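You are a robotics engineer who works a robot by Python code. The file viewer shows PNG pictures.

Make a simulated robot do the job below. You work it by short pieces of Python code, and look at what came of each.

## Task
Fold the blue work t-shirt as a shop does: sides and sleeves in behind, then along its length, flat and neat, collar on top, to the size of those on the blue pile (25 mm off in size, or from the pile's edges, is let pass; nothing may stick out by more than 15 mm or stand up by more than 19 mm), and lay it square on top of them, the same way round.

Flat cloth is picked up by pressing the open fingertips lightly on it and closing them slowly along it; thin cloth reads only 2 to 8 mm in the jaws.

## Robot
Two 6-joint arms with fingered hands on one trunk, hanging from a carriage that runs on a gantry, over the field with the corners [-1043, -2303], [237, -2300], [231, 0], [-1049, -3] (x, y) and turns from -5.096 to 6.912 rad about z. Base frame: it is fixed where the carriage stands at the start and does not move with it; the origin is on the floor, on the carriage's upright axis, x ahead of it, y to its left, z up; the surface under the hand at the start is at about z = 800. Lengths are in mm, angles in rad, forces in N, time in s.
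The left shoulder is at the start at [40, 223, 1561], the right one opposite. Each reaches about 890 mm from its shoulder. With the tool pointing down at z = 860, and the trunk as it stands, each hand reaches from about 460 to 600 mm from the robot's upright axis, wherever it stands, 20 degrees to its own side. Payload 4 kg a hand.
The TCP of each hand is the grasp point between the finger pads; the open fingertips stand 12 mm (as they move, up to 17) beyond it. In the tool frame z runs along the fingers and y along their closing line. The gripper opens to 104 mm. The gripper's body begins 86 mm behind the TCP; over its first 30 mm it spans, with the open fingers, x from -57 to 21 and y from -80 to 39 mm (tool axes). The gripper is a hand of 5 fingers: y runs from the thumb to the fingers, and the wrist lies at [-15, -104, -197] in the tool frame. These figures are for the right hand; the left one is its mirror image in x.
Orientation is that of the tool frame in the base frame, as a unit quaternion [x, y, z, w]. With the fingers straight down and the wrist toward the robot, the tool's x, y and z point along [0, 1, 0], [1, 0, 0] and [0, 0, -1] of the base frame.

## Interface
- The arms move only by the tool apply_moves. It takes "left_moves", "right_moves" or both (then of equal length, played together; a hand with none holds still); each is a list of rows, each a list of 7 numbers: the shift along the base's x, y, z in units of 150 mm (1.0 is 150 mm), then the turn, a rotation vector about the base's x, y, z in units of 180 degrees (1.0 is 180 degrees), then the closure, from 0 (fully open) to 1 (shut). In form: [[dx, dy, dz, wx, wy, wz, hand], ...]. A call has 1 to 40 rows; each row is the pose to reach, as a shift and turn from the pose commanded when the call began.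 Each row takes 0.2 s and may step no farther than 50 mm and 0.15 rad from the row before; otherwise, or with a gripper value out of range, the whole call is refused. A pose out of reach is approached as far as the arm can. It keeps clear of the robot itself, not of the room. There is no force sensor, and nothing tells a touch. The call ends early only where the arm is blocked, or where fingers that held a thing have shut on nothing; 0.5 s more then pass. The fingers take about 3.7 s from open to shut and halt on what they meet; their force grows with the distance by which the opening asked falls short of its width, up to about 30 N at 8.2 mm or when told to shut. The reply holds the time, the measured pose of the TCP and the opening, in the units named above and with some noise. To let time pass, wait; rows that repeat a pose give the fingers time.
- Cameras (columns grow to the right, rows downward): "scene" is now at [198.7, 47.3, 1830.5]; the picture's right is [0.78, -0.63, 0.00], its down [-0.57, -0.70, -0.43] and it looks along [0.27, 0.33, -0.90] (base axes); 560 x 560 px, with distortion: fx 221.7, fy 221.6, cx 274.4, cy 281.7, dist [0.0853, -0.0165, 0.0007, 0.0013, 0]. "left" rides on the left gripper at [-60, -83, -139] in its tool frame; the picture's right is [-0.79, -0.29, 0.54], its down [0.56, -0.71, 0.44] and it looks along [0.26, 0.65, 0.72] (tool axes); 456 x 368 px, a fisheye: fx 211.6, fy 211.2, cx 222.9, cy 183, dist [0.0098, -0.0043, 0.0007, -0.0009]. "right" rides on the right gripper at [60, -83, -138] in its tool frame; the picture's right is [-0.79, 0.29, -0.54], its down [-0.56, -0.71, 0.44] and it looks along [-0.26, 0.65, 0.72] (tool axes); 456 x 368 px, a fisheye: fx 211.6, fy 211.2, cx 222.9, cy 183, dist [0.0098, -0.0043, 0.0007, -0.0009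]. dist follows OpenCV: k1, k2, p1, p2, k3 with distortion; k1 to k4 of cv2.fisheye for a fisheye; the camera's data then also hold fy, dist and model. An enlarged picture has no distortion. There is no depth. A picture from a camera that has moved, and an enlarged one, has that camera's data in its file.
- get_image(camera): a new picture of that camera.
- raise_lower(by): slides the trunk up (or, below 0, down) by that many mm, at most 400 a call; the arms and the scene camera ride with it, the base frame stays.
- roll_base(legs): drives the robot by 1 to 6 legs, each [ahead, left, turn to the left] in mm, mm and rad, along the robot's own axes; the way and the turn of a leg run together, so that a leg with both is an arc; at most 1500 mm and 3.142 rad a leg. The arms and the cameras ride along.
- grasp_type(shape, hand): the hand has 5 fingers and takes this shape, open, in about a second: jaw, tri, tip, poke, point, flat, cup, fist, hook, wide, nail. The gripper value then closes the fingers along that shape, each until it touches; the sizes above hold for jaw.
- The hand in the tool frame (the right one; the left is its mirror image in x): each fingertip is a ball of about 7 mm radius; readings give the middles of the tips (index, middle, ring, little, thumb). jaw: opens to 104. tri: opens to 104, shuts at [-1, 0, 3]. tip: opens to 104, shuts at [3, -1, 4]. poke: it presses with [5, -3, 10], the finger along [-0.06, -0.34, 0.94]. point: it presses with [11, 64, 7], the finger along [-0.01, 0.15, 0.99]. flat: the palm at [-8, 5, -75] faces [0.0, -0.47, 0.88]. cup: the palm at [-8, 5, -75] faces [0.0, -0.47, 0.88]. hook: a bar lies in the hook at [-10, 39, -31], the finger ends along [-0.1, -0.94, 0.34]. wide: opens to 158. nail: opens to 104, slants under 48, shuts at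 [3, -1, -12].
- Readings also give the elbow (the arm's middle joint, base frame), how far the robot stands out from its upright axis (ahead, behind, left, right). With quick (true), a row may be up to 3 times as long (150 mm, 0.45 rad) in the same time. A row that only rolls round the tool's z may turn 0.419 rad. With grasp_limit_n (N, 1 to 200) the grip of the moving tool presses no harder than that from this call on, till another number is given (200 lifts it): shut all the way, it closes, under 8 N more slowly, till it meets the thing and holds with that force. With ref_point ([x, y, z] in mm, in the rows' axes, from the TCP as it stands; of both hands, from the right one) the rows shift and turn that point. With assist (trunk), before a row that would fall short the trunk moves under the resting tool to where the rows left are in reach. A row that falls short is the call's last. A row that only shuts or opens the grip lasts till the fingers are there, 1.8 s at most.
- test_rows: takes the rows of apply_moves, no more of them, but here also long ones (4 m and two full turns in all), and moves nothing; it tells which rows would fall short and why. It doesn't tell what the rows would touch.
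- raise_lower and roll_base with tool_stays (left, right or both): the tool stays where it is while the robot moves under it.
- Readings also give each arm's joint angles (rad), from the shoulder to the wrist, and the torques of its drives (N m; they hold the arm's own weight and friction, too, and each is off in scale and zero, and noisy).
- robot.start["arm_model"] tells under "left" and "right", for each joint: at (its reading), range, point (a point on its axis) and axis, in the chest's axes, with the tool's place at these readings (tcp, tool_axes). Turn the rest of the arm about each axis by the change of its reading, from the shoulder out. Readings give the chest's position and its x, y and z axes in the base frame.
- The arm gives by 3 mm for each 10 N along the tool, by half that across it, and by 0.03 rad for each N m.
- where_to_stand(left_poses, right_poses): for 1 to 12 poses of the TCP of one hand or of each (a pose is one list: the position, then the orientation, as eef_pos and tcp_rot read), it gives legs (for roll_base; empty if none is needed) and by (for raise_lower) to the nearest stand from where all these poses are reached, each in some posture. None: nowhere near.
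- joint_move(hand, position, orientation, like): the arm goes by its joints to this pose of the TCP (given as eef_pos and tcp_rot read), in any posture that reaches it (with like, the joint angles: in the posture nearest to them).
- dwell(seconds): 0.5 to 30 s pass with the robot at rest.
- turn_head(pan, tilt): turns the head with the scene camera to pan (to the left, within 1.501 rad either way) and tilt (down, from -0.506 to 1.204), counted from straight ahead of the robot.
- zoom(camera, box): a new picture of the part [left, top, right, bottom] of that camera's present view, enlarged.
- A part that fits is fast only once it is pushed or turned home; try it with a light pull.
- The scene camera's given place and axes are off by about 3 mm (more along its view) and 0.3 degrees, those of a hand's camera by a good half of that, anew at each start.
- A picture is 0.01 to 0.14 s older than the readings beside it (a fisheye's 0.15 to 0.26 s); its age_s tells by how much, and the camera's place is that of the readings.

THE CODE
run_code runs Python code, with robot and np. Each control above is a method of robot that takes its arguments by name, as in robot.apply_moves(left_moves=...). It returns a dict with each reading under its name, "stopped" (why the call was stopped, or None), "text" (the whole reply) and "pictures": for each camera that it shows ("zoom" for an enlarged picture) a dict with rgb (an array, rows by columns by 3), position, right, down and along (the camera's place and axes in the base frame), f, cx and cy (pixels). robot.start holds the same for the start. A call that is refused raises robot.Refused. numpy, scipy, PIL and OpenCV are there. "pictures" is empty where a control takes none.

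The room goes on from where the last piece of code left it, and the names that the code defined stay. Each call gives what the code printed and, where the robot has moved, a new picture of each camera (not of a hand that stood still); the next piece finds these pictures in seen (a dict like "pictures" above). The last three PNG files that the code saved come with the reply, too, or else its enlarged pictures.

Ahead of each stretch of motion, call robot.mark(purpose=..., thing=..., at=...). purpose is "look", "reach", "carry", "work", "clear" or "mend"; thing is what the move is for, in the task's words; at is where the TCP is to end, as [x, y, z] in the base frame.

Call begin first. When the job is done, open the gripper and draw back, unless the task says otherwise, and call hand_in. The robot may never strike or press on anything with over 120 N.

Request:
begin()

```text
The code runs in /workdir/runs/start0.
clock: 0.0
left_eef_pos: [421.2, 447.7, 1112.1]
left_tcp_rot: [0.707, 0.707, 0.001, -0.001]
left_opening: 103.5
left_shape: jaw
left_fingertips: [[-11.1, 58.5, 3.4], [9.8, 59.3, 3.6], [31.2, 59.5, 0.0], [55.3, 55.0, -18.1], [0.2, -59.0, 2.1]]
left_joint angles: [-0.304, 0.801, 0.0, 1.97, 0.545, -0.939, 0.353]
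left_joint torques: [7.83, 9.89, 0.02, 8.55, -1.47, 0.75, 0.01]
left_elbow: [-2.0, 470.0, 1324.0]
right_eef_pos: [621.7, 38.1, 993.0]
right_tcp_rot: [0.707, 0.707, 0.0, 0.0]
right_opening: 103.7
right_shape: jaw
right_fingertips: [[11.5, 58.1, 3.0], [-9.8, 58.4, 3.6], [-31.0, 59.2, 0.4], [-55.1, 54.7, -17.6], [-1.1, -58.7, 1.9]]
right_joint angles: [0.639, -0.314, 0.0, 0.628, 2.632, 0.686, -2.735]
right_joint torques: [14.1, -8.1, -0.24, 6.36, 0.76, -0.98, 0.14]
right_elbow: [259.0, -117.0, 1316.0]
trunk travel left (down, up): [-734.0, 66.0]
robot x, y, heading: [0.1, -3.8, 0.003]
stands out: [700.0, 90.0, 550.0, 290.0]
chest position: [-0.0, -0.3, 1561.0]
chest axes: [[1.0, 0.0, 0.0], [0.0, 1.0, 0.0], [0.0, 0.0, 1.0]]
head pan, tilt: [0.888, 1.126]
at 0 s; pictures: scene, right, left
```

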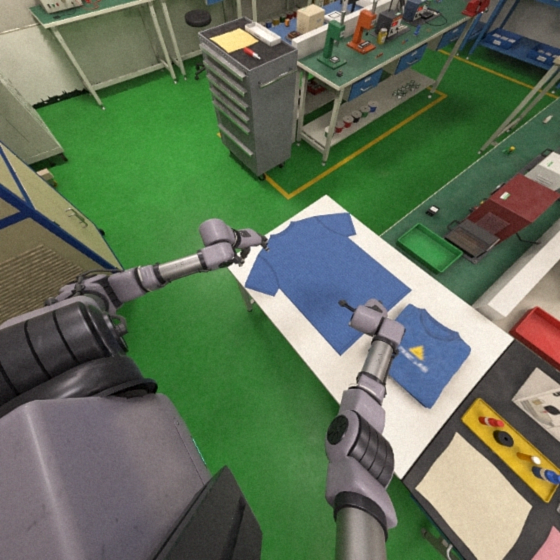

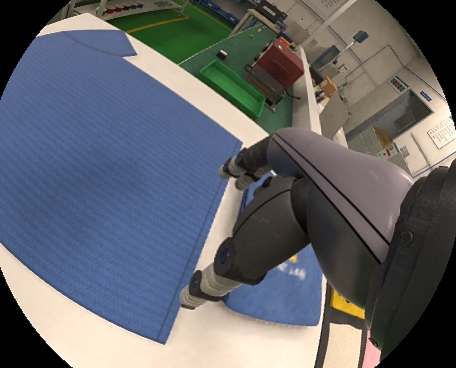

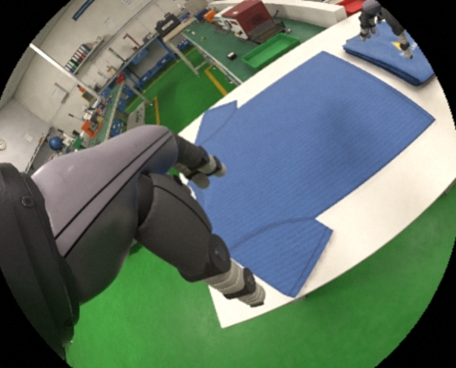

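```python
import json
s=robot.start
for k,v in s.items():
    if k not in('pictures','text'): print(k, v)
for c,p in s['pictures'].items():
    print(c,{k:v for k,v in p.items() if k!='rgb'})
from PIL import Image
z1=robot.zoom(camera='scene',box=[220,180,420,380])
z2=robot.zoom(camera='scene',box=[370,290,490,410])
for z in (z1,z2):
    p=z['pictures']['zoom']; print({k:v for k,v in p.items() if k!='rgb'},p['rgb'].shape)
```

```text
stopped None
clock 0.0
left_eef_pos [421.2, 447.7, 1112.1]
left_tcp_rot [0.707, 0.707, 0.001, -0.001]
left_opening 103.5
left_shape jaw
left_fingertips [[-11.1, 58.5, 3.4], [9.8, 59.3, 3.6], [31.2, 59.5, 0.0], [55.3, 55.0, -18.1], [0.2, -59.0, 2.1]]
left_joint angles [-0.304, 0.801, 0.0, 1.97, 0.545, -0.939, 0.353]
left_joint torques [7.83, 9.89, 0.02, 8.55, -1.47, 0.75, 0.01]
left_elbow [-2.0, 470.0, 1324.0]
right_eef_pos [621.7, 38.1, 993.0]
right_tcp_rot [0.707, 0.707, 0.0, 0.0]
right_opening 103.7
right_shape jaw
right_fingertips [[11.5, 58.1, 3.0], [-9.8, 58.4, 3.6], [-31.0, 59.2, 0.4], [-55.1, 54.7, -17.6], [-1.1, -58.7, 1.9]]
right_joint angles [0.639, -0.314, 0.0, 0.628, 2.632, 0.686, -2.735]
right_joint torques [14.1, -8.1, -0.24, 6.36, 0.76, -0.98, 0.14]
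right_elbow [259.0, -117.0, 1316.0]
trunk travel left (down, up) [-734.0, 66.0]
robot x, y, heading [0.1, -3.8, 0.003]
stands out [700.0, 90.0, 550.0, 290.0]
chest position [-0.0, -0.3, 1561.0]
chest axes [[1.0, 0.0, 0.0], [0.0, 1.0, 0.0], [0.0, 0.0, 1.0]]
head pan, tilt [0.888, 1.126]
arm_model {'left': {'at': [-0.30281, 0.80198, 0.0, 1.9696, 0.54542, -0.93846, 0.35325], 'range': [[-1.15192, 2.96706], [-0.40143, 2.56563], [0.0, 0.0], [0.03491, 2.51327], [-2.86234, 2.86234], [-2.00713, 2.00713], [-3.00197, 3.00197]], 'point': [[40.0, 152.3, 0.0], [40.0, 223.0, 0.0], [18.6, 297.2, -68.5], [-2.5, 470.3, -237.4], [97.8, 462.8, -261.1], [316.8, 462.8, -251.6], [349.9, 462.9, -295.6]], 'axis': [[0.0, -1.0, 0.0], [0.9545, 0.0, -0.2983], [0.0, 0.0, 0.0], [-0.2144, -0.6953, -0.686], [-0.9601, 0.2791, 0.0171], [-0.2764, -0.938, -0.2091], [-0.6015, -0.0008, 0.7988]], 'slides': [False, False, False, False, False, False, False], 'tcp': [421.2, 448.1, -448.9], 'tool_axes': [[0.0001, 1.0, 0.0011], [1.0, -0.0001, -0.0004], [-0.0004, 0.0011, -1.0]]}, 'right': {'at': [0.63792, -0.31416, 0.0, 0.62832, 2.63143, 0.68626, -2.73493], 'range': [[-1.15192, 2.96706], [-0.40143, 2.56563], [0.0, 0.0], [0.03491, 2.51327], [-2.86234, 2.86234], [-2.00713, 2.00713], [-3.00197, 3.00197]], 'point': [[40.0, -152.4, 0.0], [40.0, -223.0, 0.0], [98.5, -191.1, -78.9], [259.2, -116.7, -244.9], [341.6, -86.5, -299.5], [517.3, 23.5, -370.7], [550.4, 23.5, -414.7]], 'axis': [[0.0, -1.0, 0.0], [-0.8033, 0.0, -0.5955], [0.0, 0.0, 0.0], [0.184, -0.9511, -0.2482], [0.9304, 0.25, -0.2681], [-0.3154, 0.9186, -0.238], [0.6015, -0.0005, -0.7989]], 'slides': [False, False, False, False, False, False, False], 'tcp': [621.6, 38.4, -568.0], 'tool_axes': [[0.0006, 1.0, -0.0001], [1.0, -0.0006, -0.0004], [-0.0004, -0.0001, -1.0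]]}}
scene {'position': array([ 198.7,   47.3, 1830.5]), 'right': array([ 0.7759, -0.6309,  0.    ]), 'down': array([-0.5693, -0.7001, -0.4311]), 'along': array([ 0.272 ,  0.3345, -0.9023]), 'f': 221.7, 'cx': 274.4, 'cy': 281.7, 'fy': 221.6, 'dist': array([ 0.0853, -0.0165,  0.0007,  0.0013,  0.    ]), 'model': 'radial', 'age_s': 0.021}
right {'position': array([ 538.6,   98.6, 1130.9]), 'right': array([ 0.2888, -0.7887,  0.5427]), 'down': array([-0.7067, -0.5581, -0.4349]), 'along': array([ 0.6459, -0.2579, -0.7185]), 'f': 211.6, 'cx': 222.9, 'cy': 183.0, 'fy': 211.2, 'dist': array([ 0.0098, -0.0043,  0.0007, -0.0009]), 'model': 'fisheye', 'age_s': 0.187}
left {'position': array([ 337. ,  387.3, 1250.5]), 'right': array([-0.289 , -0.7882, -0.5432]), 'down': array([-0.7064,  0.5586, -0.4346]), 'along': array([ 0.6461,  0.2581, -0.7182]), 'f': 211.6, 'cx': 222.9, 'cy': 183.0, 'fy': 211.2, 'dist': array([ 0.0098, -0.0043,  0.0007, -0.0009]), 'model': 'fisheye', 'age_s': 0.242}
{'position': array([ 198.7,   47.3, 1830.5]), 'right': array([ 0.7759, -0.6309,  0.    ]), 'down': array([-0.5693, -0.7001, -0.4311]), 'along': array([ 0.272 ,  0.3345, -0.9023]), 'f': 632.7, 'cx': 156.3, 'cy': 284.8, 'age_s': 0.021} (560, 560, 3)
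{'position': array([ 198.7,   47.3, 1830.5]), 'right': array([ 0.7759, -0.6309,  0.    ]), 'down': array([-0.5693, -0.7001, -0.4311]), 'along': array([ 0.272 ,  0.3345, -0.9023]), 'f': 1072.6, 'cx': -432.8, 'cy': -37.5, 'age_s': 0.021} (560, 560, 3)
at 0 s; pictures: 002_zoom.png, 003_zoom.png
```

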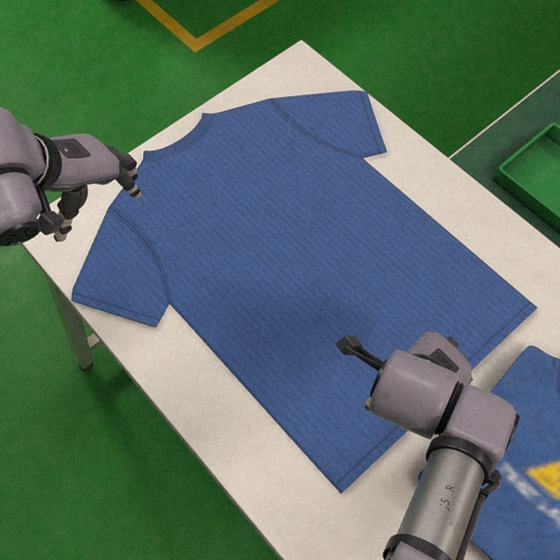

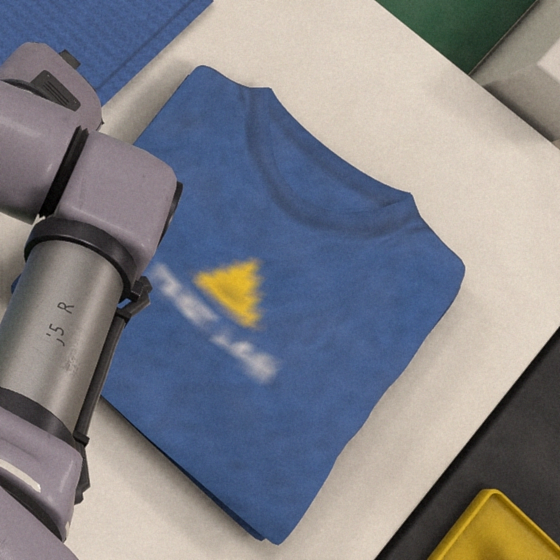

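```python
import cv2
from PIL import Image, ImageDraw
from scipy.spatial.transform import Rotation as Ro
def proj(p,P):
    P=np.asarray(P,float); d=P-p['position']
    x=d@p['right']; y=d@p['down']; z=d@p['along']
    fy=p.get('fy',p['f']); m=p.get('model')
    if m=='fisheye':
        r=np.hypot(x,y); th=np.arctan2(r,z); k=p['dist']
        td=th*(1+k[0]*th**2+k[1]*th**4+k[2]*th**6+k[3]*th**8)
        u=td*x/np.maximum(r,1e-9); v=td*y/np.maximum(r,1e-9)
        u=np.where(th<1.5,u,1e3)
    else:
        zz=np.where(z>1,z,1e-3)
        u=x/zz; v=y/zz
        if m=='radial':
            k=p['dist']; r2=u*u+v*v
            f=1+k[0]*r2+k[1]*r2**2+k[4]*r2**3
            f=np.where(r2>4,1e3,f)
            u,v=u*f+2*k[2]*u*v+k[3]*(r2+2*u*u), v*f+k[2]*(r2+2*v*v)+2*k[3]*u*v
    return np.stack([u*p['f']+p['cx'],v*fy+p['cy']],-1)
def ray(p,uv):
    fy=p.get('fy',p['f']); m=p.get('model')
    K=np.array([[p['f'],0,p['cx']],[0,fy,p['cy']],[0,0,1.]])
    if m=='fisheye':
        u=(uv[0]-p['cx'])/p['f']; v=(uv[1]-p['cy'])/fy; td=np.hypot(u,v); th=td;k=p['dist']
        for i in range(10): th=td/(1+k[0]*th**2+k[1]*th**4+k[2]*th**6+k[3]*th**8)
        d=np.array([np.sin(th)*u/td,np.sin(th)*v/td,np.cos(th)])
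    elif m=='radial':
        q=cv2.undistortPoints(np.array([[uv]],float),K,p['dist'])[0,0]; d=np.array([q[0],q[1],1])
    else: d=np.array([(uv[0]-p['cx'])/p['f'],(uv[1]-p['cy'])/fy,1])
    d=d[0]*p['right']+d[1]*p['down']+d[2]*p['along']
    return d/np.linalg.norm(d)
def unp(p,uv,z=800):
    d=ray(p,uv); return p['position']+d*(z-p['position'][2])/d[2]
def tri(obs):
    A=np.zeros((3,3));b=np.zeros(3)
    for p,uv in obs:
        d=ray(p,uv);M=np.eye(3)-np.outer(d,d);A+=M;b+=M@p['position']
    X=np.linalg.solve(A,b)
    return X,[np.round(proj(p,X)-uv,1) for p,uv in obs]
def ortho(p,x0,x1,y0,y1,z=800,sc=1.0,grid=50,name=None):
    # image up=+x, left=+y
    xs=np.arange(x1,x0,-1/sc); ys=np.arange(y1,y0,-1/sc)
    X,Y=np.meshgrid(xs,ys,indexing='ij')
    uv=proj(p,np.stack([X,Y,np.full_like(X,z)],-1)).astype(np.float32)
    im=cv2.remap(p['rgb'],uv[...,0],uv[...,1],cv2.INTER_CUBIC)
    raw=im.copy()
    if grid:
        ov=im.copy()
        for x in range(int(np.ceil(x0/grid))*grid,int(x1)+1,grid):
            r=int(round((x1-x)*sc)); cv2.line(ov,(0,r),(im.shape[1],r),(255,255,0),1)
        for y in range(int(np.ceil(y0/grid))*grid,int(y1)+1,grid):
            c=int(round((y1-y)*sc)); cv2.line(ov,(c,0),(c,im.shape[0]),(255,255,0),1)
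        im=cv2.addWeighted(im,0.75,ov,0.25,0)
        for x in range(int(np.ceil(x0/grid))*grid,int(x1)+1,grid):
            r=int(round((x1-x)*sc)); cv2.putText(im,str(x),(2,r-2),0,0.4,(255,0,0),1)
        for y in range(int(np.ceil(y0/grid))*grid,int(y1)+1,grid):
            c=int(round((y1-y)*sc)); cv2.putText(im,str(y),(c+2,12),0,0.4,(255,0,0),1)
    if name: Image.fromarray(im).save(name)
    return im
Z1=z1['pictures']['zoom'];Z2=z2['pictures']['zoom']
S0=s['pictures']
ortho(S0['scene'],200,1150,-500,900,name='a.png',sc=0.8,grid=100)
ortho(S0['left'],200,1150,-500,900,name='b.png',sc=0.8,grid=100)
ortho(S0['right'],200,1150,-500,900,name='c.png',sc=0.8,grid=100)
for n,uv in dict(hemnear=(341,492),hemfar=(537,307),pitnear=(169,304),pitfar=(364,158),slfar1=(386,152),slfar2=(366,91),slnear1=(156,327),slnear2=(72,300),col1=(143,152),col2=(203,113),tab=(302,40)).items():
    print(n,unp(Z1,uv).round())
print(tri([(Z1,(341,492)),(S0['right'],(165,344)),(S0['left'],(435,119))]))
print(tri([(Z1,(537,307)),(S0['right'],(243,143)),(S0['left'],(324,51))]))
print(tri([(Z1,(156,327)),(S0['left'],(333,231))]))
```

```text
hemnear [507. -31. 800.]
hemfar [1006.  -31.  800.]
pitnear [503. 386. 800.]
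pitfar [1008.  385.  800.]
slfar1 [1053.  368.  800.]
slfar2 [1140.  502.  800.]
slnear1 [457. 366. 800.]
slnear2 [374. 501. 800.]
col1 [675. 675. 800.]
col2 [834. 675. 800.]
tab [1139.  692.  800.]
(array([503.40342658, -29.3920711 , 807.79915786]), [array([-0.8,  0.1]), array([ 0.4, -0.4]), array([ 0. , -0.2])])
(array([999.51509773, -32.17442436, 801.36295758]), [array([-1.3,  2.3]), array([ 1. , -0.1]), array([-1.2, -0. ])])
(array([454.43922717, 364.40595687, 805.21725908]), [array([-0.6,  0.6]), array([-0.4, -0.6])])
at 0 s; pictures: a.png, b.png, c.png
```

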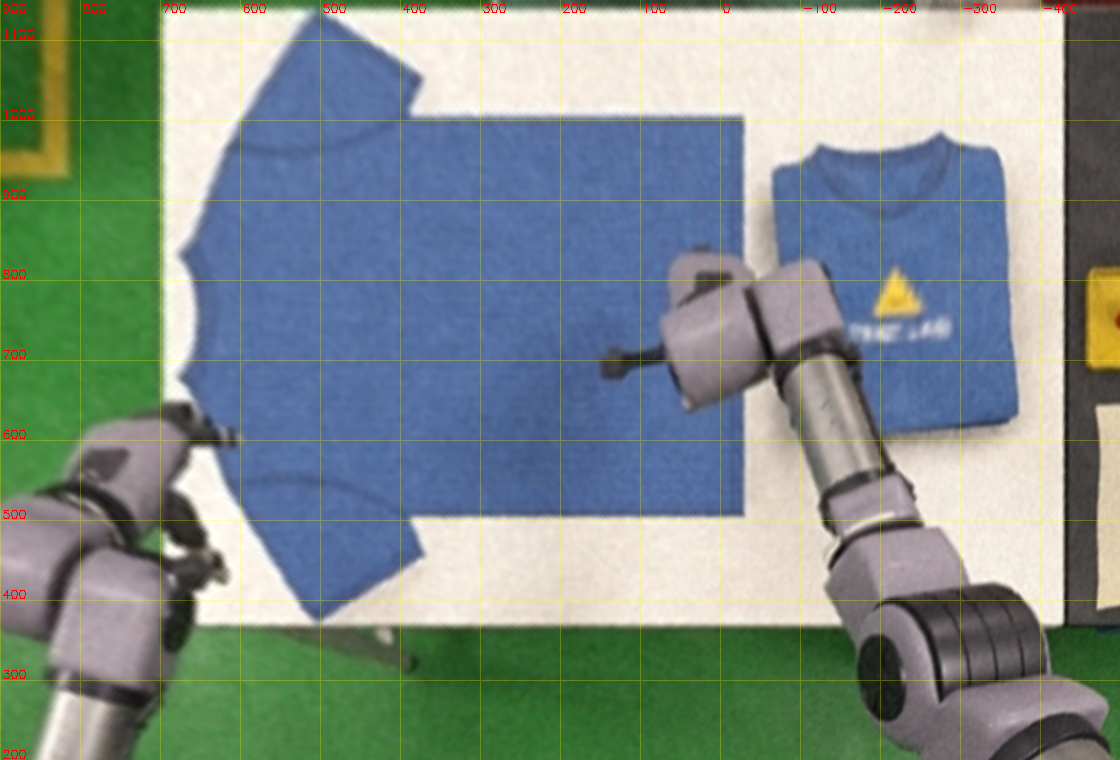

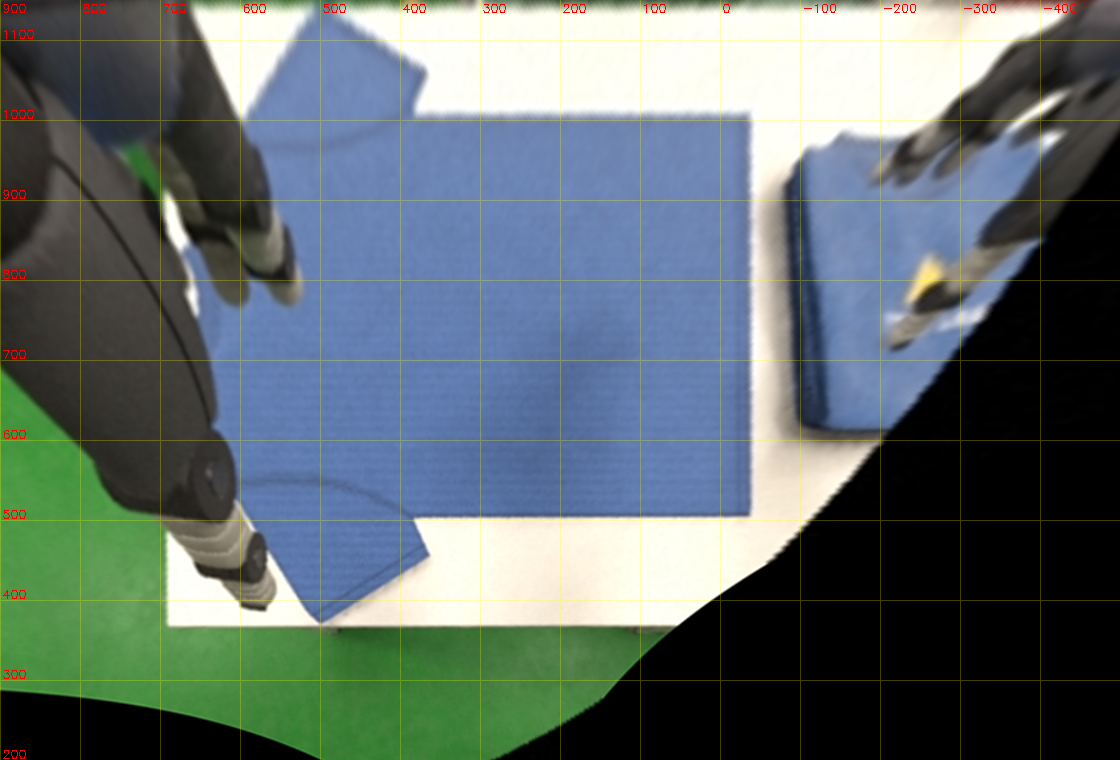

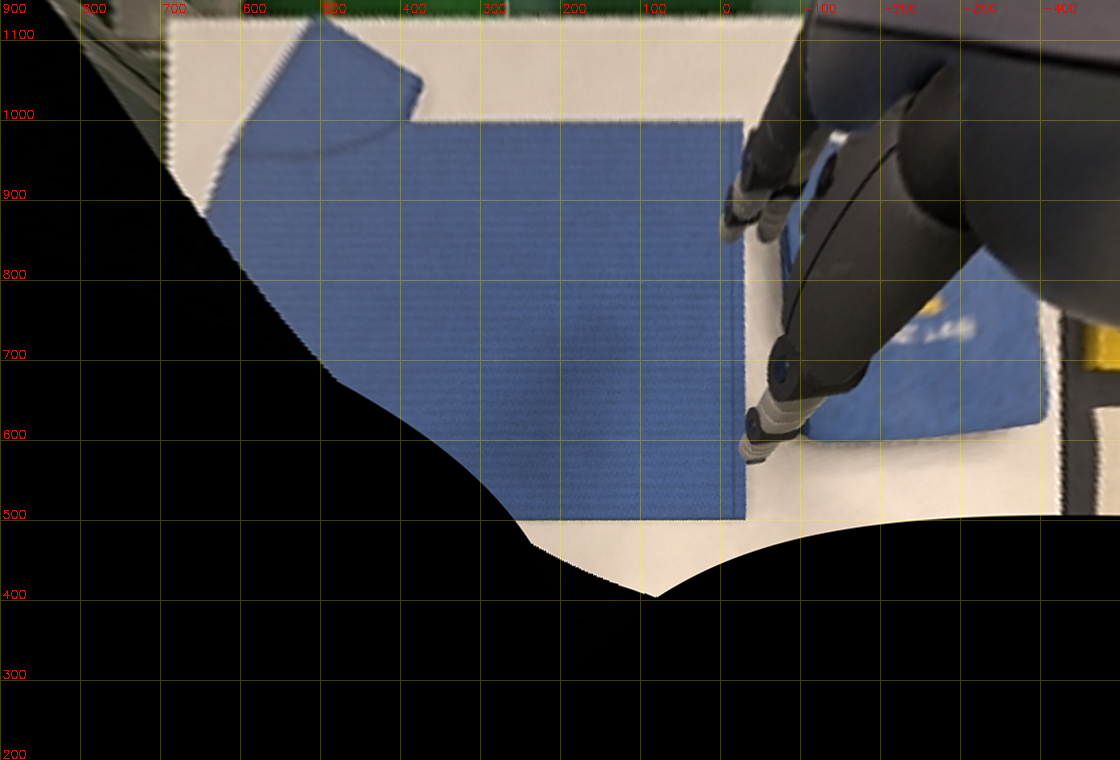

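```python
def zoom(c,box): return robot.zoom(camera=c,box=box)['pictures']['zoom']
ZL=zoom('left',[330,0,456,126])
ZR=zoom('right',[200,160,370,330])
ZS=zoom('scene',[385,300,475,390])
```

```text
at 0 s; pictures: 004_zoom.png, 005_zoom.png, 006_zoom.png
```

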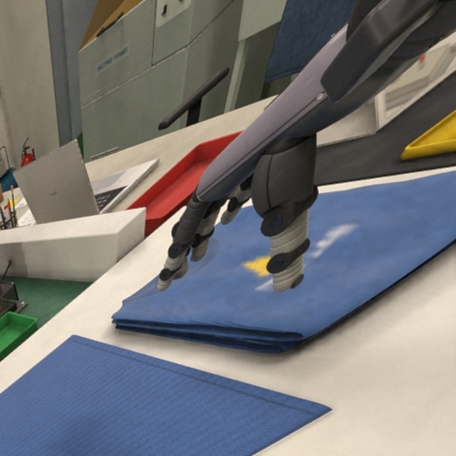

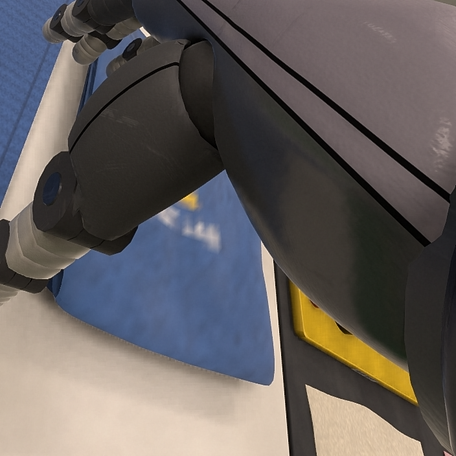

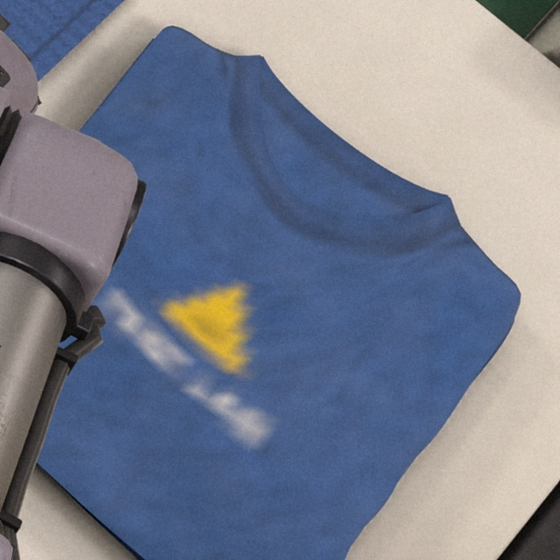

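```python
print(tri([(Z2,(277,544)),(ZR,(271,385))]))
print(tri([(ZS,(255,432)),(ZR,(212,240)),(ZL,(346,230))]))
print(tri([(ZS,(168,27)),(ZL,(113,316))]))
print(tri([(ZS,(162,306)),(ZL,(243,265))]))
for z in (830,840):
  for n,uv in dict(nr=(277,544),fr=(465,266),colr=(412,193),coll=(270,88),fl=(201,65),nearedge=(104,398),leftedge=(135,142),rightmid=(385,392)).items():
    print(z,n,unp(Z2,uv,z).round())
ortho(Z2,550,1000,-420,-20,z=835,sc=1.8,name='a.png')
ZL2=zoom('left',[365,30,425,90])
```

```text
(array([ 616.2127783 , -359.16489422,  830.7419753 ]), [array([-2.1,  1.2]), array([ 0.9, -2. ])])
(array([ 720.00184445, -273.87810818,  830.29532932]), [array([-3.7,  3.5]), array([ 2.7, -0.7]), array([-3.4,  1.8])])
(array([906.17681568, -63.49229047, 838.75501289]), [array([-0.4,  1.3]), array([-0.5, -0.1])])
(array([ 747.13971452, -175.08753635,  854.50769824]), [array([  9.9, -22.8]), array([12.6,  1.3])])
830 nr [ 619. -360.  830.]
830 fr [ 941. -335.  830.]
830 colr [ 964. -267.  830.]
830 coll [ 948. -122.  830.]
830 fl [916. -64. 830.]
830 nearedge [ 597. -199.  830.]
830 leftedge [802. -72. 830.]
830 rightmid [ 790. -350.  830.]
840 nr [ 614. -356.  840.]
840 fr [ 934. -331.  840.]
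840 colr [ 956. -264.  840.]
840 coll [ 941. -120.  840.]
840 fl [908. -63. 840.]
840 nearedge [ 593. -197.  840.]
840 leftedge [796. -71. 840.]
840 rightmid [ 784. -346.  840.]
at 0 s; pictures: a.png
```

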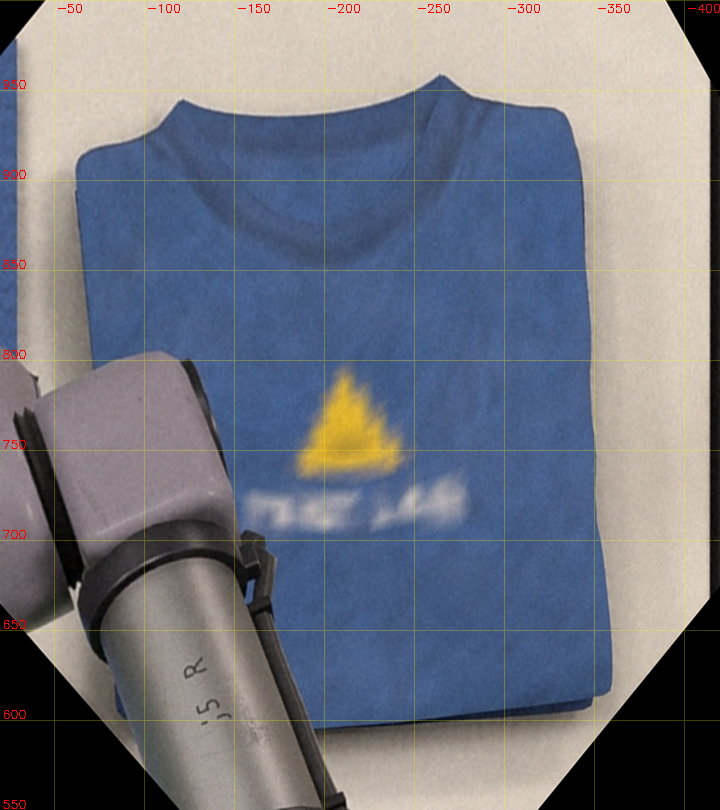

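```python
from scipy.optimize import least_squares
AM=s['arm_model']
def rotm(a,t):
    a=np.asarray(a,float); a=a/np.linalg.norm(a); K=np.array([[0,-a[2],a[1]],[a[2],0,-a[0]],[-a[1],a[0],0]])
    return np.eye(3)+np.sin(t)*K+(1-np.cos(t))*K@K
JI=[0,1,3,4,5,6]
def fk(h,q,full=False):
    m=AM[h];R=np.eye(3);t=np.zeros(3);pts=[]
    for i,qi in zip(JI,q):
        p=np.array(m['point'][i]);pts.append(R@p+t)
        Ri=rotm(m['axis'][i],qi-m['at'][i])
        t=t+R@(p-Ri@p);R=R@Ri
    P=R@np.array(m['tcp'])+t;RR=R@np.array(m['tool_axes']).T
    return (P,RR,pts) if full else (P,RR)
def Rz(a): return rotm([0,0,1],a)
def ik(h,P,R,base,q0=None):
    # base=(x,y,heading,chest z)
    Rb=Rz(base[2]);Pc=Rb.T@(np.array(P,float)-np.array([base[0],base[1],base[3]]));Rc=Rb.T@R
    m=AM[h];lo=np.array([m['range'][i][0] for i in JI]);hi=np.array([m['range'][i][1] for i in JI])
    if q0 is None:q0=[m['at'][i] for i in JI]
    def f(q):
        p,r=fk(h,q);return np.r_[p-Pc,200*Ro.from_matrix(r@Rc.T).as_rotvec()]
    r=least_squares(f,np.clip(q0,lo+1e-3,hi-1e-3),bounds=(lo,hi),max_nfev=60)
    pts=fk(h,r.x,True)[2]
    pts=[Rb@p+np.array([base[0],base[1],base[3]]) for p in pts]
    return r.x,np.linalg.norm(r.fun),pts
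R0=np.array([[0,1,0],[1,0,0],[0,0,-1.]]).T
def TR(yaw=0,pitch=0,roll=0):
    # yaw: heading of closing line (thumb->fingers); pitch>0: fingertips swing forward; roll>0 fingertips swing to the left (deg)
    return Rz(np.radians(yaw))@rotm([0,1,0],-np.radians(pitch))@rotm([1,0,0],np.radians(roll))@R0
for h in('left','right'):
    q=[AM[h]['at'][i] for i in JI]
    for e in (0.035,0.3,0.6):
        q[2]=e;P,R,pts=fk(h,q,True);print(h,e,np.linalg.norm(pts[4]-pts[1]),np.linalg.norm(pts[2]-pts[1]),np.linalg.norm(pts[4]-pts[2]),R.T@(pts[4]-P))
print(TR(0,20,0)[:,2],TR(0,0,20)[:,2])
def quat(R): return list(Ro.from_matrix(R).as_quat())
def pose(P,R): return [float(v) for v in list(P)+quat(R)]
for L,Rr in [((400,495,805),(520,-15,805)),((1100,495,805),(990,-15,805)),((980,590,805),(990,-15,805)),((625,615,805),(880,615,805))]:
    try: print(robot.where_to_stand(left_poses=[pose(L,TR(0))],right_poses=[pose(Rr,TR(0))])['text'])
    except Exception as e: print(e)
print(robot.where_to_stand(left_poses=[pose((625,615,805),TR(50,20))],right_poses=[pose((880,615,805),TR(50,20))])['text'])
print(robot.where_to_stand(left_poses=[pose((1070,500,805),TR(20,30))],right_poses=[pose((990,-15,805),TR(10,30))])['text'])
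```

```text
left 0.035 657.541770448332 345.43060084480067 319.70358146257917 [  14.90659 -104.48039 -197.24207]
left 0.3 662.7748545772563 345.43060084480067 319.7035814625792 [  14.90659 -104.48039 -197.24207]
left 0.6 654.8017324215313 345.43060084480067 319.7035814625793 [  14.90659 -104.48039 -197.24207]
right 0.035 657.5157542878753 345.43355366842985 319.52666555390954 [ -14.98231 -104.36998 -197.25679]
right 0.3 662.4835325722829 345.43355366842985 319.52666555390954 [ -14.98231 -104.36998 -197.25679]
right 0.6 654.2211988600981 345.43355366842985 319.5266655539095 [ -14.98231 -104.36998 -197.25679]
[ 0.34202014  0.         -0.93969262] [ 0.          0.34202014 -0.93969262]
legs: [[75.0, 0.0, 0.0], [0.0, 0.0, 0.262]]
by: -200.0
legs: None
by: None
legs: None
by: None
legs: None
by: None
legs: None
by: None
legs: None
by: None
at 0 s; pictures: scene
```

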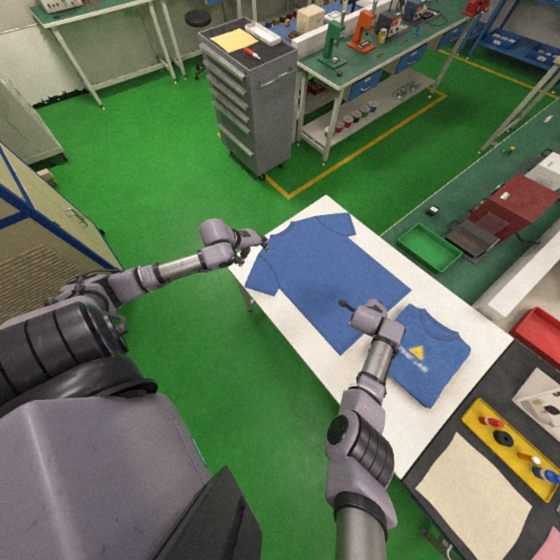

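```python
def wts(L=None,R=None):
    kw={}
    if L: kw['left_poses']=[pose(*a) for a in L]
    if R: kw['right_poses']=[pose(*a) for a in R]
    r=robot.where_to_stand(**kw); return r.get('legs'),r.get('by')
for x in (800,850,900,950,1000,1050,1100):
    print(x,'L single',wts(L=[((x,223,805),TR(0))]),'both',wts(L=[((x,223,805),TR(0))],R=[((x,-223,805),TR(0))]),'both pitch30',wts(L=[((x,223,805),TR(0,30))],R=[((x,-223,805),TR(0,30))]))
print(robot.where_to_stand.__doc__)
print([a for a in dir(robot) if not a.startswith('_')])
```

```text
800 L single ([[150.0, 0.0, 0.0]], -400.0) both ([[150.0, 0.0, 0.0]], -400.0) both pitch30 ([[75.0, 0.0, 0.0]], -500.0)
850 L single ([[227.5, -0.4, 0.0]], -400.0) both ([[227.5, -0.4, 0.0]], -400.0) both pitch30 ([[150.0, 0.0, 0.0]], -400.0)
900 L single ([[227.5, -0.4, 0.0]], -500.0) both ([[227.5, -0.4, 0.0]], -500.0) both pitch30 ([[227.5, -0.4, 0.0]], -400.0)
950 L single ([[227.5, -0.4, 0.0], [0.0, 0.0, -0.262]], -500.0) both ([[227.5, -0.4, 0.0]], -500.0) both pitch30 ([[227.5, -0.4, 0.0]], -500.0)
1000 L single ([[227.5, -0.4, 0.0], [0.0, 0.0, -0.524]], -500.0) both ([[227.5, -0.4, 0.0]], -500.0) both pitch30 ([[227.5, -0.4, 0.0]], -600.0)
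1050 L single ([[227.5, -0.4, 0.0], [0.0, 0.0, -0.524]], -500.0) both (None, None) both pitch30 ([[227.5, -0.4, 0.0]], -600.0)
1100 L single ([[227.5, -0.4, 0.0], [0.0, 0.0, -0.524]], -500.0) both (None, None) both pitch30 (None, None)
None
['Refused', 'start']
at 0 s; pictures: scene
```

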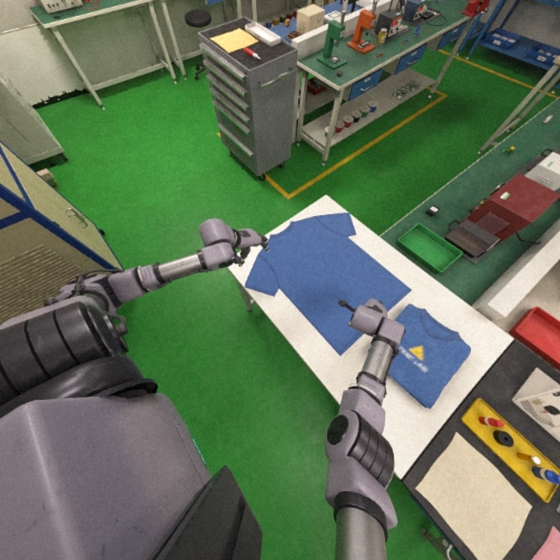

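```python
p=S0['scene']
for uv in [(165,397),(190,432),(207,470),(230,468),(250,515),(262,555),(155,388)]:
    print(uv,[unp(p,uv,z).round() for z in (1650,1561,1400,1200)])
zz=zoom('scene',[100,360,300,560])
```

```text
(165, 397) [array([ 137.,   93., 1650.]), array([ 106.,  116., 1561.]), array([  51.,  157., 1400.]), array([ -17.,  207., 1200.])]
(190, 432) [array([ 140.,   64., 1650.]), array([ 112.,   72., 1561.]), array([  60.,   87., 1400.]), array([  -5.,  106., 1200.])]
(207, 470) [array([ 139.,   41., 1650.]), array([ 110.,   37., 1561.]), array([  57.,   31., 1400.]), array([  -9.,   24., 1200.])]
(230, 468) [array([ 151.,   32., 1650.]), array([ 127.,   25., 1561.]), array([  84.,   11., 1400.]), array([  31.,   -6., 1200.])]
(250, 515) [array([ 148.,    8., 1650.]), array([ 124.,  -11., 1561.]), array([  79.,  -46., 1400.]), array([  23.,  -90., 1200.])]
(262, 555) [array([ 145.,   -8., 1650.]), array([ 118.,  -35., 1561.]), array([  70.,  -85., 1400.]), array([  10., -146., 1200.])]
(155, 388) [array([ 134.,  103., 1650.]), array([ 102.,  130., 1561.]), array([  44.,  180., 1400.]), array([ -27.,  241., 1200.])]
at 0 s; pictures: 037_zoom.png
```

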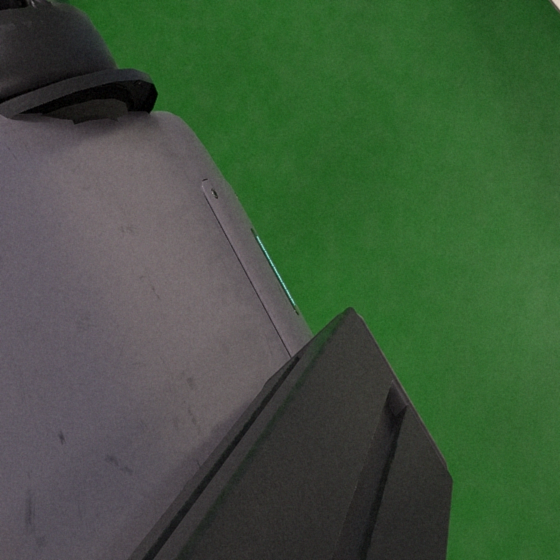

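```python
QN={'left':np.array([0.2,0.5,1.5,0.3,-0.8,0.2]),'right':np.array([0.2,0.5,1.5,-0.3,-0.8,-0.2])}
for h in QN: print(h, np.round(fk(h,QN[h])[0]), np.round(fk(h,QN[h])[1],2).tolist(), AM[h]['axis'][4])
def ikbest(h,P,R,base):
    out=[]
    for q5 in (-1.5,0,1.5,2.7,-2.7):
        for q6 in (-0.8,0.8):
            q,e,pts=ik(h,P,R,base,[0.2,0.5,1.5,q5,q6,0])
            if e<1 and not any(np.allclose(q,o[0],atol=0.05) for o in out): out.append((q,pts))
    return out
for h,P,R in (('left',(420,495,815),TR(-10)),('right',(530,0,815),TR(60)),('right',(530,0,815),TR(0))):
    for q,pts in ikbest(h,P,R,(75,0,0.1,1300)): print(h,q.round(2),pts[2].round())
```

```text
left [ 589.  493. -423.] [[-0.18, 0.95, 0.27], [0.98, 0.17, 0.08], [0.03, 0.28, -0.96]] [-0.9601, 0.2791, 0.0171]
right [ 570. -587. -346.] [[-0.01, 0.98, 0.19], [0.59, 0.16, -0.79], [-0.81, 0.1, -0.58]] [0.9304, 0.25, -0.2681]
left [-0.4   0.9   1.89  0.85 -0.73 -0.03] [  11.  490. 1092.]
left [-0.36  1.03  1.51 -1.74  0.59  2.58] [  30.  515. 1123.]
right [ 0.08 -0.09  1.65 -2.7   1.35  2.17] [ 193. -183.  961.]
at 0 s; pictures: none, as the robot has not moved
```

```python
QN={'left':np.array([0.0,0.5,1.6,0.4,-0.9,0.2]),'right':np.array([0.2,0.2,1.6,0.0,-0.9,0.2])}
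def margin(h,q):
    m=AM[h];lo=np.array([m['range'][i][0] for i in JI]);hi=np.array([m['range'][i][1] for i in JI])
    return np.minimum(q-lo,hi-q).min()
def chk(h,path,base,q0=None,verbose=False):
    q=QN[h] if q0 is None else q0;worst=0;mg=9;ez=9999;sg=9
    for P,R in path:
        q,e,pts=ik(h,P,R,base,q);worst=max(worst,e);mg=min(mg,margin(h,q));ez=min(ez,pts[2][2]);sg=min(sg,abs(q[4]))
        if verbose: print(h,np.round(P),q.round(2),round(e,1),'elb',pts[2].round(),'wr',pts[4].round())
    return round(worst,1),round(mg,2),round(ez),round(sg,2)
D=125
Lp=[((415,493,815),TR(-10)),((300,493,840),TR(-10)),((400,493,930),TR(-10)),((490,493,990),TR(-10,-10)),((600,493,900),TR(-10,-20)),((675,493,830),TR(-10,-25))]
Rp=[((528,0,815),TR(55)),((410,0,835),TR(55)),((450,0,865),TR(55)),((490,0,880),TR(55,0,0)),((530,0,850),rotm([0,1,0],0.3)@TR(55)),((565,0,825),rotm([0,1,0],0.4)@TR(55))]
for bx in (0,50,100,150):
  for th in (0,0.2,0.4):
    for cz in (1200,1300,1400):
        b=(bx,0,th,cz);print(b,chk('left',Lp,b),chk('right',Rp,b))
```

```text
(0, 0, 0, 1200) (np.float64(97.6), np.float64(0.0), 1112, np.float64(0.0)) (np.float64(67.1), np.float64(0.0), 891, np.float64(1.65))
(0, 0, 0, 1300) (np.float64(148.7), np.float64(0.0), 1085, np.float64(0.02)) (np.float64(50.0), np.float64(0.0), 984, np.float64(1.36))
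(0, 0, 0, 1400) (np.float64(82.2), np.float64(0.2), 1121, np.float64(0.41)) (np.float64(26.2), np.float64(0.0), 1083, np.float64(1.01))
(0, 0, 0.2, 1200) (np.float64(158.2), np.float64(0.0), 932, np.float64(0.09)) (np.float64(30.8), np.float64(0.0), 886, np.float64(1.66))
(0, 0, 0.2, 1300) (np.float64(78.3), np.float64(0.18), 1003, np.float64(0.79)) (np.float64(15.2), np.float64(0.0), 982, np.float64(1.37))
(0, 0, 0.2, 1400) (np.float64(110.7), np.float64(0.18), 1090, np.float64(0.67)) (np.float64(0.0), np.float64(0.04), 1075, np.float64(1.07))
(0, 0, 0.4, 1200) (np.float64(88.3), np.float64(0.1), 904, np.float64(0.97)) (np.float64(0.0), np.float64(0.02), 867, np.float64(1.65))
(0, 0, 0.4, 1300) (np.float64(109.6), np.float64(0.15), 992, np.float64(0.78)) (np.float64(0.0), np.float64(0.12), 959, np.float64(1.35))
(0, 0, 0.4, 1400) (np.float64(142.5), np.float64(0.15), 1077, np.float64(0.6)) (np.float64(0.0), np.float64(0.21), 1056, np.float64(1.05))
(50, 0, 0, 1200) (np.float64(117.7), np.float64(0.15), 994, np.float64(0.57)) (np.float64(78.4), np.float64(0.0), 883, np.float64(1.74))
(50, 0, 0, 1300) (np.float64(120.6), np.float64(0.0), 1147, np.float64(0.03)) (np.float64(61.0), np.float64(0.0), 982, np.float64(1.44))
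(50, 0, 0, 1400) (np.float64(51.8), np.float64(0.21), 1143, np.float64(0.23)) (np.float64(36.9), np.float64(0.0), 1082, np.float64(1.1))
(50, 0, 0.2, 1200) (np.float64(119.2), np.float64(0.0), 977, np.float64(0.21)) (np.float64(46.4), np.float64(0.0), 882, np.float64(1.71))
(50, 0, 0.2, 1300) (np.float64(46.9), np.float64(0.18), 1019, np.float64(0.4)) (np.float64(30.4), np.float64(0.0), 979, np.float64(1.41))
(50, 0, 0.2, 1400) (np.float64(78.8), np.float64(0.18), 1091, np.float64(0.67)) (np.float64(7.9), np.float64(0.0), 1070, np.float64(1.11))
(50, 0, 0.4, 1200) (np.float64(56.2), np.float64(0.0), 896, np.float64(1.08)) (np.float64(18.2), np.float64(0.0), 862, np.float64(1.7))
(50, 0, 0.4, 1300) (np.float64(76.9), np.float64(0.16), 982, np.float64(0.88)) (np.float64(3.4), np.float64(0.0), 957, np.float64(1.37))
(50, 0, 0.4, 1400) (np.float64(109.3), np.float64(0.16), 1080, np.float64(0.67)) (np.float64(0.0), np.float64(0.11), 1056, np.float64(1.07))
(100, 0, 0, 1200) (np.float64(130.0), np.float64(0.0), 982, np.float64(0.69)) (np.float64(87.8), np.float64(0.0), 882, np.float64(1.8))
(100, 0, 0, 1300) (np.float64(92.9), np.float64(0.0), 1050, np.float64(0.11)) (np.float64(70.1), np.float64(0.0), 982, np.float64(1.5))
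(100, 0, 0, 1400) (np.float64(178.6), np.float64(0.0), 1173, np.float64(0.0)) (np.float64(46.7), np.float64(0.0), 1082, np.float64(1.17))
(100, 0, 0.2, 1200) (np.float64(87.2), np.float64(0.0), 1104, np.float64(0.01)) (np.float64(60.3), np.float64(0.0), 882, np.float64(1.77))
(100, 0, 0.2, 1300) (np.float64(139.6), np.float64(0.0), 1057, np.float64(0.07)) (np.float64(43.9), np.float64(0.0), 982, np.float64(1.44))
(100, 0, 0.2, 1400) (np.float64(48.5), np.float64(0.19), 1105, np.float64(0.49)) (np.float64(21.1), np.float64(0.0), 1072, np.float64(1.13))
(100, 0, 0.4, 1200) (np.float64(193.2), np.float64(0.0), 905, np.float64(0.02)) (np.float64(43.4), np.float64(0.0), 863, np.float64(1.72))
(100, 0, 0.4, 1300) (np.float64(45.7), np.float64(0.13), 984, np.float64(0.9)) (np.float64(21.2), np.float64(0.0), 958, np.float64(1.38))
(100, 0, 0.4, 1400) (np.float64(77.7), np.float64(0.16), 1075, np.float64(0.74)) (np.float64(0.0), np.float64(0.0), 1056, np.float64(1.06))
(150, 0, 0, 1200) (np.float64(147.5), np.float64(0.0), 969, np.float64(0.84)) (np.float64(95.1), np.float64(0.0), 882, np.float64(1.85))
(150, 0, 0, 1300) (np.float64(113.3), np.float64(0.0), 1052, np.float64(0.09)) (np.float64(77.7), np.float64(0.0), 982, np.float64(1.54))
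(150, 0, 0, 1400) (np.float64(44.0), np.float64(0.06), 1124, np.float64(0.07)) (np.float64(55.2), np.float64(0.0), 1082, np.float64(1.21))
(150, 0, 0.2, 1200) (np.float64(110.0), np.float64(0.05), 958, np.float64(0.58)) (np.float64(76.1), np.float64(0.0), 882, np.float64(1.81))
(150, 0, 0.2, 1300) (np.float64(109.9), np.float64(0.0), 1118, np.float64(0.04)) (np.float64(55.6), np.float64(0.0), 980, np.float64(1.46))
(150, 0, 0.2, 1400) (np.float64(19.8), np.float64(0.2), 1117, np.float64(0.3)) (np.float64(32.4), np.float64(0.0), 1072, np.float64(1.12))
(150, 0, 0.4, 1200) (np.float64(153.1), np.float64(0.0), 947, np.float64(0.09)) (np.float64(72.5), np.float64(0.0), 861, np.float64(1.74))
(150, 0, 0.4, 1300) (np.float64(15.8), np.float64(0.12), 1002, np.float64(0.49)) (np.float64(37.3), np.float64(0.0), 957, np.float64(1.36))
(150, 0, 0.4, 1400) (np.float64(47.6), np.float64(0.17), 1080, np.float64(0.76)) (np.float64(15.1), np.float64(0.0), 1056, np.float64(1.03))
at 0 s; pictures: none, as the robot has not moved
```

```python
MD={h:dict(p=np.array([AM[h]['point'][i] for i in JI]),a=np.array([np.array(AM[h]['axis'][i])/np.linalg.norm(AM[h]['axis'][i]) for i in JI]),at=np.array([AM[h]['at'][i] for i in JI]),lo=np.array([AM[h]['range'][i][0] for i in JI]),hi=np.array([AM[h]['range'][i][1] for i in JI]),tcp=np.array(AM[h]['tcp']),T=np.array(AM[h]['tool_axes']).T) for h in AM}
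for h in MD:
    MD[h]['K']=[np.array([[0,-a[2],a[1]],[a[2],0,-a[0]],[-a[1],a[0],0]]) for a in MD[h]['a']];MD[h]['K2']=[K@K for K in MD[h]['K']]
I3=np.eye(3)
def fkj(h,q):
    m=MD[h];R=I3;t=np.zeros(3);pts=np.empty((6,3));ax=np.empty((6,3));d=q-m['at'];sn=np.sin(d);cs=1-np.cos(d)
    for i in range(6):
        p=m['p'][i];pts[i]=R@p+t;ax[i]=R@m['a'][i]
        R=R@(I3+sn[i]*m['K'][i]+cs[i]*m['K2'][i]);t=pts[i]-R@p
    P=R@m['tcp']+t
    return P,R@m['T'],pts,ax
def ik(h,P,R,base,q0):
    m=MD[h];Rb=Rz(base[2]);o=np.array([base[0],base[1],base[3]]);Pc=Rb.T@(np.array(P,float)-o);Rc=Rb.T@R
    q=np.clip(np.array(q0,float),m['lo'],m['hi'])
    for it in range(40):
        p,r,pts,ax=fkj(h,q)
        e=np.r_[Pc-p,200*cv2.Rodrigues(Rc@r.T)[0].ravel()];n=np.linalg.norm(e)
        if n<0.3:break
        J=np.vstack([np.cross(ax,p-pts).T,200*ax.T])
        lam=(3+0.3*n)**2
        dq=np.linalg.solve(J.T@J+lam*np.eye(6),J.T@e)
        blk=((q<=m['lo'])&(dq<0))|((q>=m['hi'])&(dq>0))
        if blk.any():
            J[:,blk]=0;dq=np.linalg.solve(J.T@J+lam*np.eye(6),J.T@e)
        dq*=min(1,0.3/max(abs(dq).max(),1e-9))
        q=np.clip(q+dq,m['lo'],m['hi'])
        if abs(dq).max()<1e-4:break
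    return q,n,pts@Rb.T+o
def chk(h,path,base,q0=None,verbose=False):
    q=QN[h] if q0 is None else q0;worst=0;mg=9;ez=9999;sg=9;me=9
    for P,R in path:
        q,e,pts=ik(h,P,R,base,q);worst=max(worst,e);mg=min(mg,margin(h,q));ez=min(ez,pts[2][2]);sg=min(sg,abs(q[4]));me=min(me,q[2])
        if verbose: print(h,np.round(P),q.round(2),round(e,1),'elb',pts[2].round(),'wr',pts[4].round())
    return [round(float(worst),1),round(float(mg),2),int(ez),round(float(sg),2),round(float(me),2)]
def good(c): return c[0]<1 and c[1]>0.03 and c[2]>885 and c[3]>0.2
import itertools,time
t=time.time()
for D in (100,130,160):
    print('D',D)
    # (b) far grip
    for th,cz in itertools.product((-0.3,-0.15,0,0.15,0.3),(1100,1200,1300)):
        b=(227,0,th,cz)
        l=[y for y in (-30,-10,10,30,50) if good(chk('left',[((1092-D,493,815),TR(y))],b))]
        r=[y for y in (-60,-40,-20,0,20,40,60,90,120) if good(chk('right',[((978-D,0,815),TR(y))],b))]
        if l and r: print(' b',b,l,r)
    for th,cz in itertools.product((0.9,1.05,1.2,1.35,1.5),(1100,1200,1300)):
        b=(227,0,th,cz)
        l=[y for y in (0,30,60,90,120) if good(chk('left',[((635-D,605,815),TR(y))],b))]
        r=[y for y in (0,30,60,90,120) if good(chk('right',[((871-D,605,815),TR(y))],b))]
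        if l and r: print(' c',b,l,r)
print(time.time()-t)
```

```text
D 100
 c (227, 0, 1.05, 1100) [0] [60]
D 130
 b (227, 0, 0, 1100) [10, 30, 50] [90]
 c (227, 0, 1.05, 1100) [0, 30] [60]
 c (227, 0, 1.2, 1200) [0] [30, 60, 90]
D 160
 b (227, 0, 0, 1100) [-10, 10, 30, 50] [90]
 b (227, 0, 0, 1200) [10, 30, 50] [90, 120]
 c (227, 0, 1.05, 1100) [0] [30, 60, 90]
 c (227, 0, 1.05, 1200) [0, 30] [60]
 c (227, 0, 1.2, 1100) [0] [30, 60, 90, 120]
 c (227, 0, 1.2, 1200) [0] [30, 60, 90]
6.3034985065460205
at 0 s; pictures: none, as the robot has not moved
```

```python
D=130
for b in [(227,0,0,1200),(227,0,-0.15,1200),(227,0,0,1150)]:
  print(b)
  for y in (-60,-30,0,30,60,90):
    print(y,chk('right',[((978-D,0,815),TR(y))],b,verbose=True))
  for y in (-10,10,30): print(y,chk('left',[((1092-D,493,815),TR(y))],b,verbose=True))
```

```text
(227, 0, 0, 1200)
right [848   0 815] [ 1.21 -0.4   0.03 -0.51 -1.3   1.55] 90.9 elb [ 574.  -89. 1117.] wr [ 864.  -18. 1021.]
-60 [90.9, 0.0, 1117, 1.3, 0.03]
right [848   0 815] [ 0.8  -0.4   0.84 -0.46 -1.33  0.77] 86.6 elb [ 515.  -89. 1000.] wr [ 827.  -59. 1016.]
-30 [86.6, 0.0, 1000, 1.33, 0.84]
right [848   0 815] [ 0.64 -0.4   1.16 -0.22 -1.26  0.12] 61.0 elb [480. -89. 964.] wr [ 793.  -90. 1007.]
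0 [61.0, 0.0, 963, 1.26, 1.16]
right [848   0 815] [ 0.61 -0.4   1.25 -0.01 -1.32 -0.4 ] 26.0 elb [474. -89. 958.] wr [ 787.  -97. 1006.]
30 [26.0, 0.0, 958, 1.32, 1.25]
right [848   0 815] [ 0.69 -0.37  1.18  0.19 -1.46 -0.85] 0.0 elb [494. -98. 971.] wr [ 809.  -98. 1012.]
60 [0.0, 0.03, 971, 1.46, 1.18]
right [848   0 815] [ 0.9  -0.3   0.84  0.45 -1.6  -1.3 ] 0.0 elb [ 544. -123. 1020.] wr [ 863. -104. 1012.]
90 [0.0, 0.11, 1020, 1.6, 0.84]
left [962 493 815] [ 1.11  0.36  0.37  0.51 -0.94 -0.64] 29.8 elb [ 584.  344. 1134.] wr [ 834.  505. 1017.]
-10 [29.8, 0.34, 1133, 0.94, 0.37]
left [962 493 815] [ 1.27  0.31  0.03  0.24 -0.67 -0.23] 13.8 elb [ 574.  329. 1083.] wr [ 845.  482. 1015.]
10 [13.8, 0.0, 1082, 0.67, 0.03]
left [962 493 815] [ 1.19  0.26  0.13 -0.13 -0.71  0.37] 13.6 elb [ 569.  312. 1057.] wr [ 851.  447. 1014.]
30 [13.6, 0.1, 1057, 0.71, 0.13]
(227, 0, -0.15, 1200)
right [848   0 815] [ 1.24 -0.4   0.03 -0.24 -1.16  1.3 ] 146.4 elb [ 559. -140. 1124.] wr [ 855. -119. 1019.]
-60 [146.4, 0.0, 1124, 1.16, 0.03]
right [848   0 815] [ 1.23 -0.4   0.03 -0.13 -0.95  0.72] 129.0 elb [ 558. -140. 1122.] wr [ 852. -120. 1008.]
-30 [129.0, 0.0, 1122, 0.95, 0.03]
right [848   0 815] [ 0.82 -0.4   0.82  0.04 -1.17  0.  ] 102.1 elb [ 503. -131. 1007.] wr [ 819. -145.  993.]
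0 [102.1, 0.0, 1006, 1.17, 0.82]
right [848   0 815] [ 0.8  -0.4   0.9   0.24 -1.24 -0.51] 65.1 elb [ 498. -131. 1000.] wr [ 816. -146.  991.]
30 [65.1, 0.0, 1000, 1.24, 0.9]
right [848   0 815] [ 0.9  -0.4   0.75  0.37 -1.34 -0.96] 30.3 elb [ 518. -134. 1028.] wr [ 836. -132.  999.]
60 [30.3, 0.0, 1028, 1.34, 0.75]
right [848   0 815] [ 1.18 -0.4   0.27  0.5  -1.35 -1.43] 13.1 elb [ 564. -141. 1149.] wr [ 855. -111. 1021.]
90 [13.1, 0.0, 1149, 1.35, 0.27]
left [962 493 815] [ 1.14  0.55  0.26  0.63 -0.93 -0.72] 10.7 elb [ 585.  355. 1065.] wr [ 856.  518. 1014.]
-10 [10.7, 0.22, 1065, 0.93, 0.26]
left [962 493 815] [ 0.89  0.51  0.65  0.37 -0.96 -0.09] 0.1 elb [ 574.  343. 1034.] wr [ 856.  490. 1012.]
10 [0.1, 0.62, 1033, 0.96, 0.65]
left [962 493 815] [ 0.86  0.45  0.67  0.05 -0.98  0.39] 0.0 elb [ 575.  325. 1022.] wr [ 864.  454. 1012.]
30 [0.0, 0.64, 1022, 0.98, 0.67]
(227, 0, 0, 1150)
right [848   0 815] [ 1.31 -0.4   0.03 -0.43 -1.42  1.51] 97.5 elb [ 581.  -89. 1098.] wr [ 879.  -20. 1025.]
-60 [97.5, 0.0, 1097, 1.42, 0.03]
right [848   0 815] [ 0.85 -0.4   0.94 -0.41 -1.48  0.71] 93.4 elb [525. -89. 964.] wr [ 834.  -68. 1020.]
-30 [93.4, 0.0, 963, 1.48, 0.94]
right [848   0 815] [ 0.7  -0.4   1.23 -0.19 -1.41  0.11] 67.5 elb [494. -89. 927.] wr [ 799.  -98. 1009.]
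0 [67.5, 0.0, 927, 1.41, 1.23]
right [848   0 815] [ 0.67 -0.4   1.32  0.01 -1.46 -0.38] 32.2 elb [488. -89. 921.] wr [ 792. -104. 1006.]
30 [32.2, 0.0, 920, 1.46, 1.32]
right [848   0 815] [ 0.73 -0.39  1.27  0.18 -1.58 -0.8 ] 0.0 elb [501. -91. 933.] wr [ 809.  -98. 1012.]
60 [0.0, 0.01, 932, 1.58, 1.27]
right [848   0 815] [ 0.92 -0.31  0.96  0.45 -1.73 -1.23] 0.0 elb [ 546. -118.  976.] wr [ 863. -104. 1012.]
90 [0.0, 0.09, 975, 1.73, 0.96]
left [962 493 815] [ 1.35  0.37  0.08  0.48 -0.9  -0.72] 19.0 elb [ 576.  349. 1059.] wr [ 846.  513. 1015.]
-10 [19.0, 0.04, 1059, 0.9, 0.08]
left [962 493 815] [ 1.2   0.32  0.32  0.22 -0.89 -0.17] 1.3 elb [ 587.  332. 1079.] wr [ 855.  489. 1012.]
10 [1.3, 0.28, 1078, 0.89, 0.32]
left [962 493 815] [ 1.15  0.27  0.37 -0.1  -0.92  0.35] 0.0 elb [ 582.  315. 1041.] wr [ 864.  454. 1012.]
30 [0.0, 0.34, 1040, 0.92, 0.37]
at 0 s; pictures: none, as the robot has not moved
```

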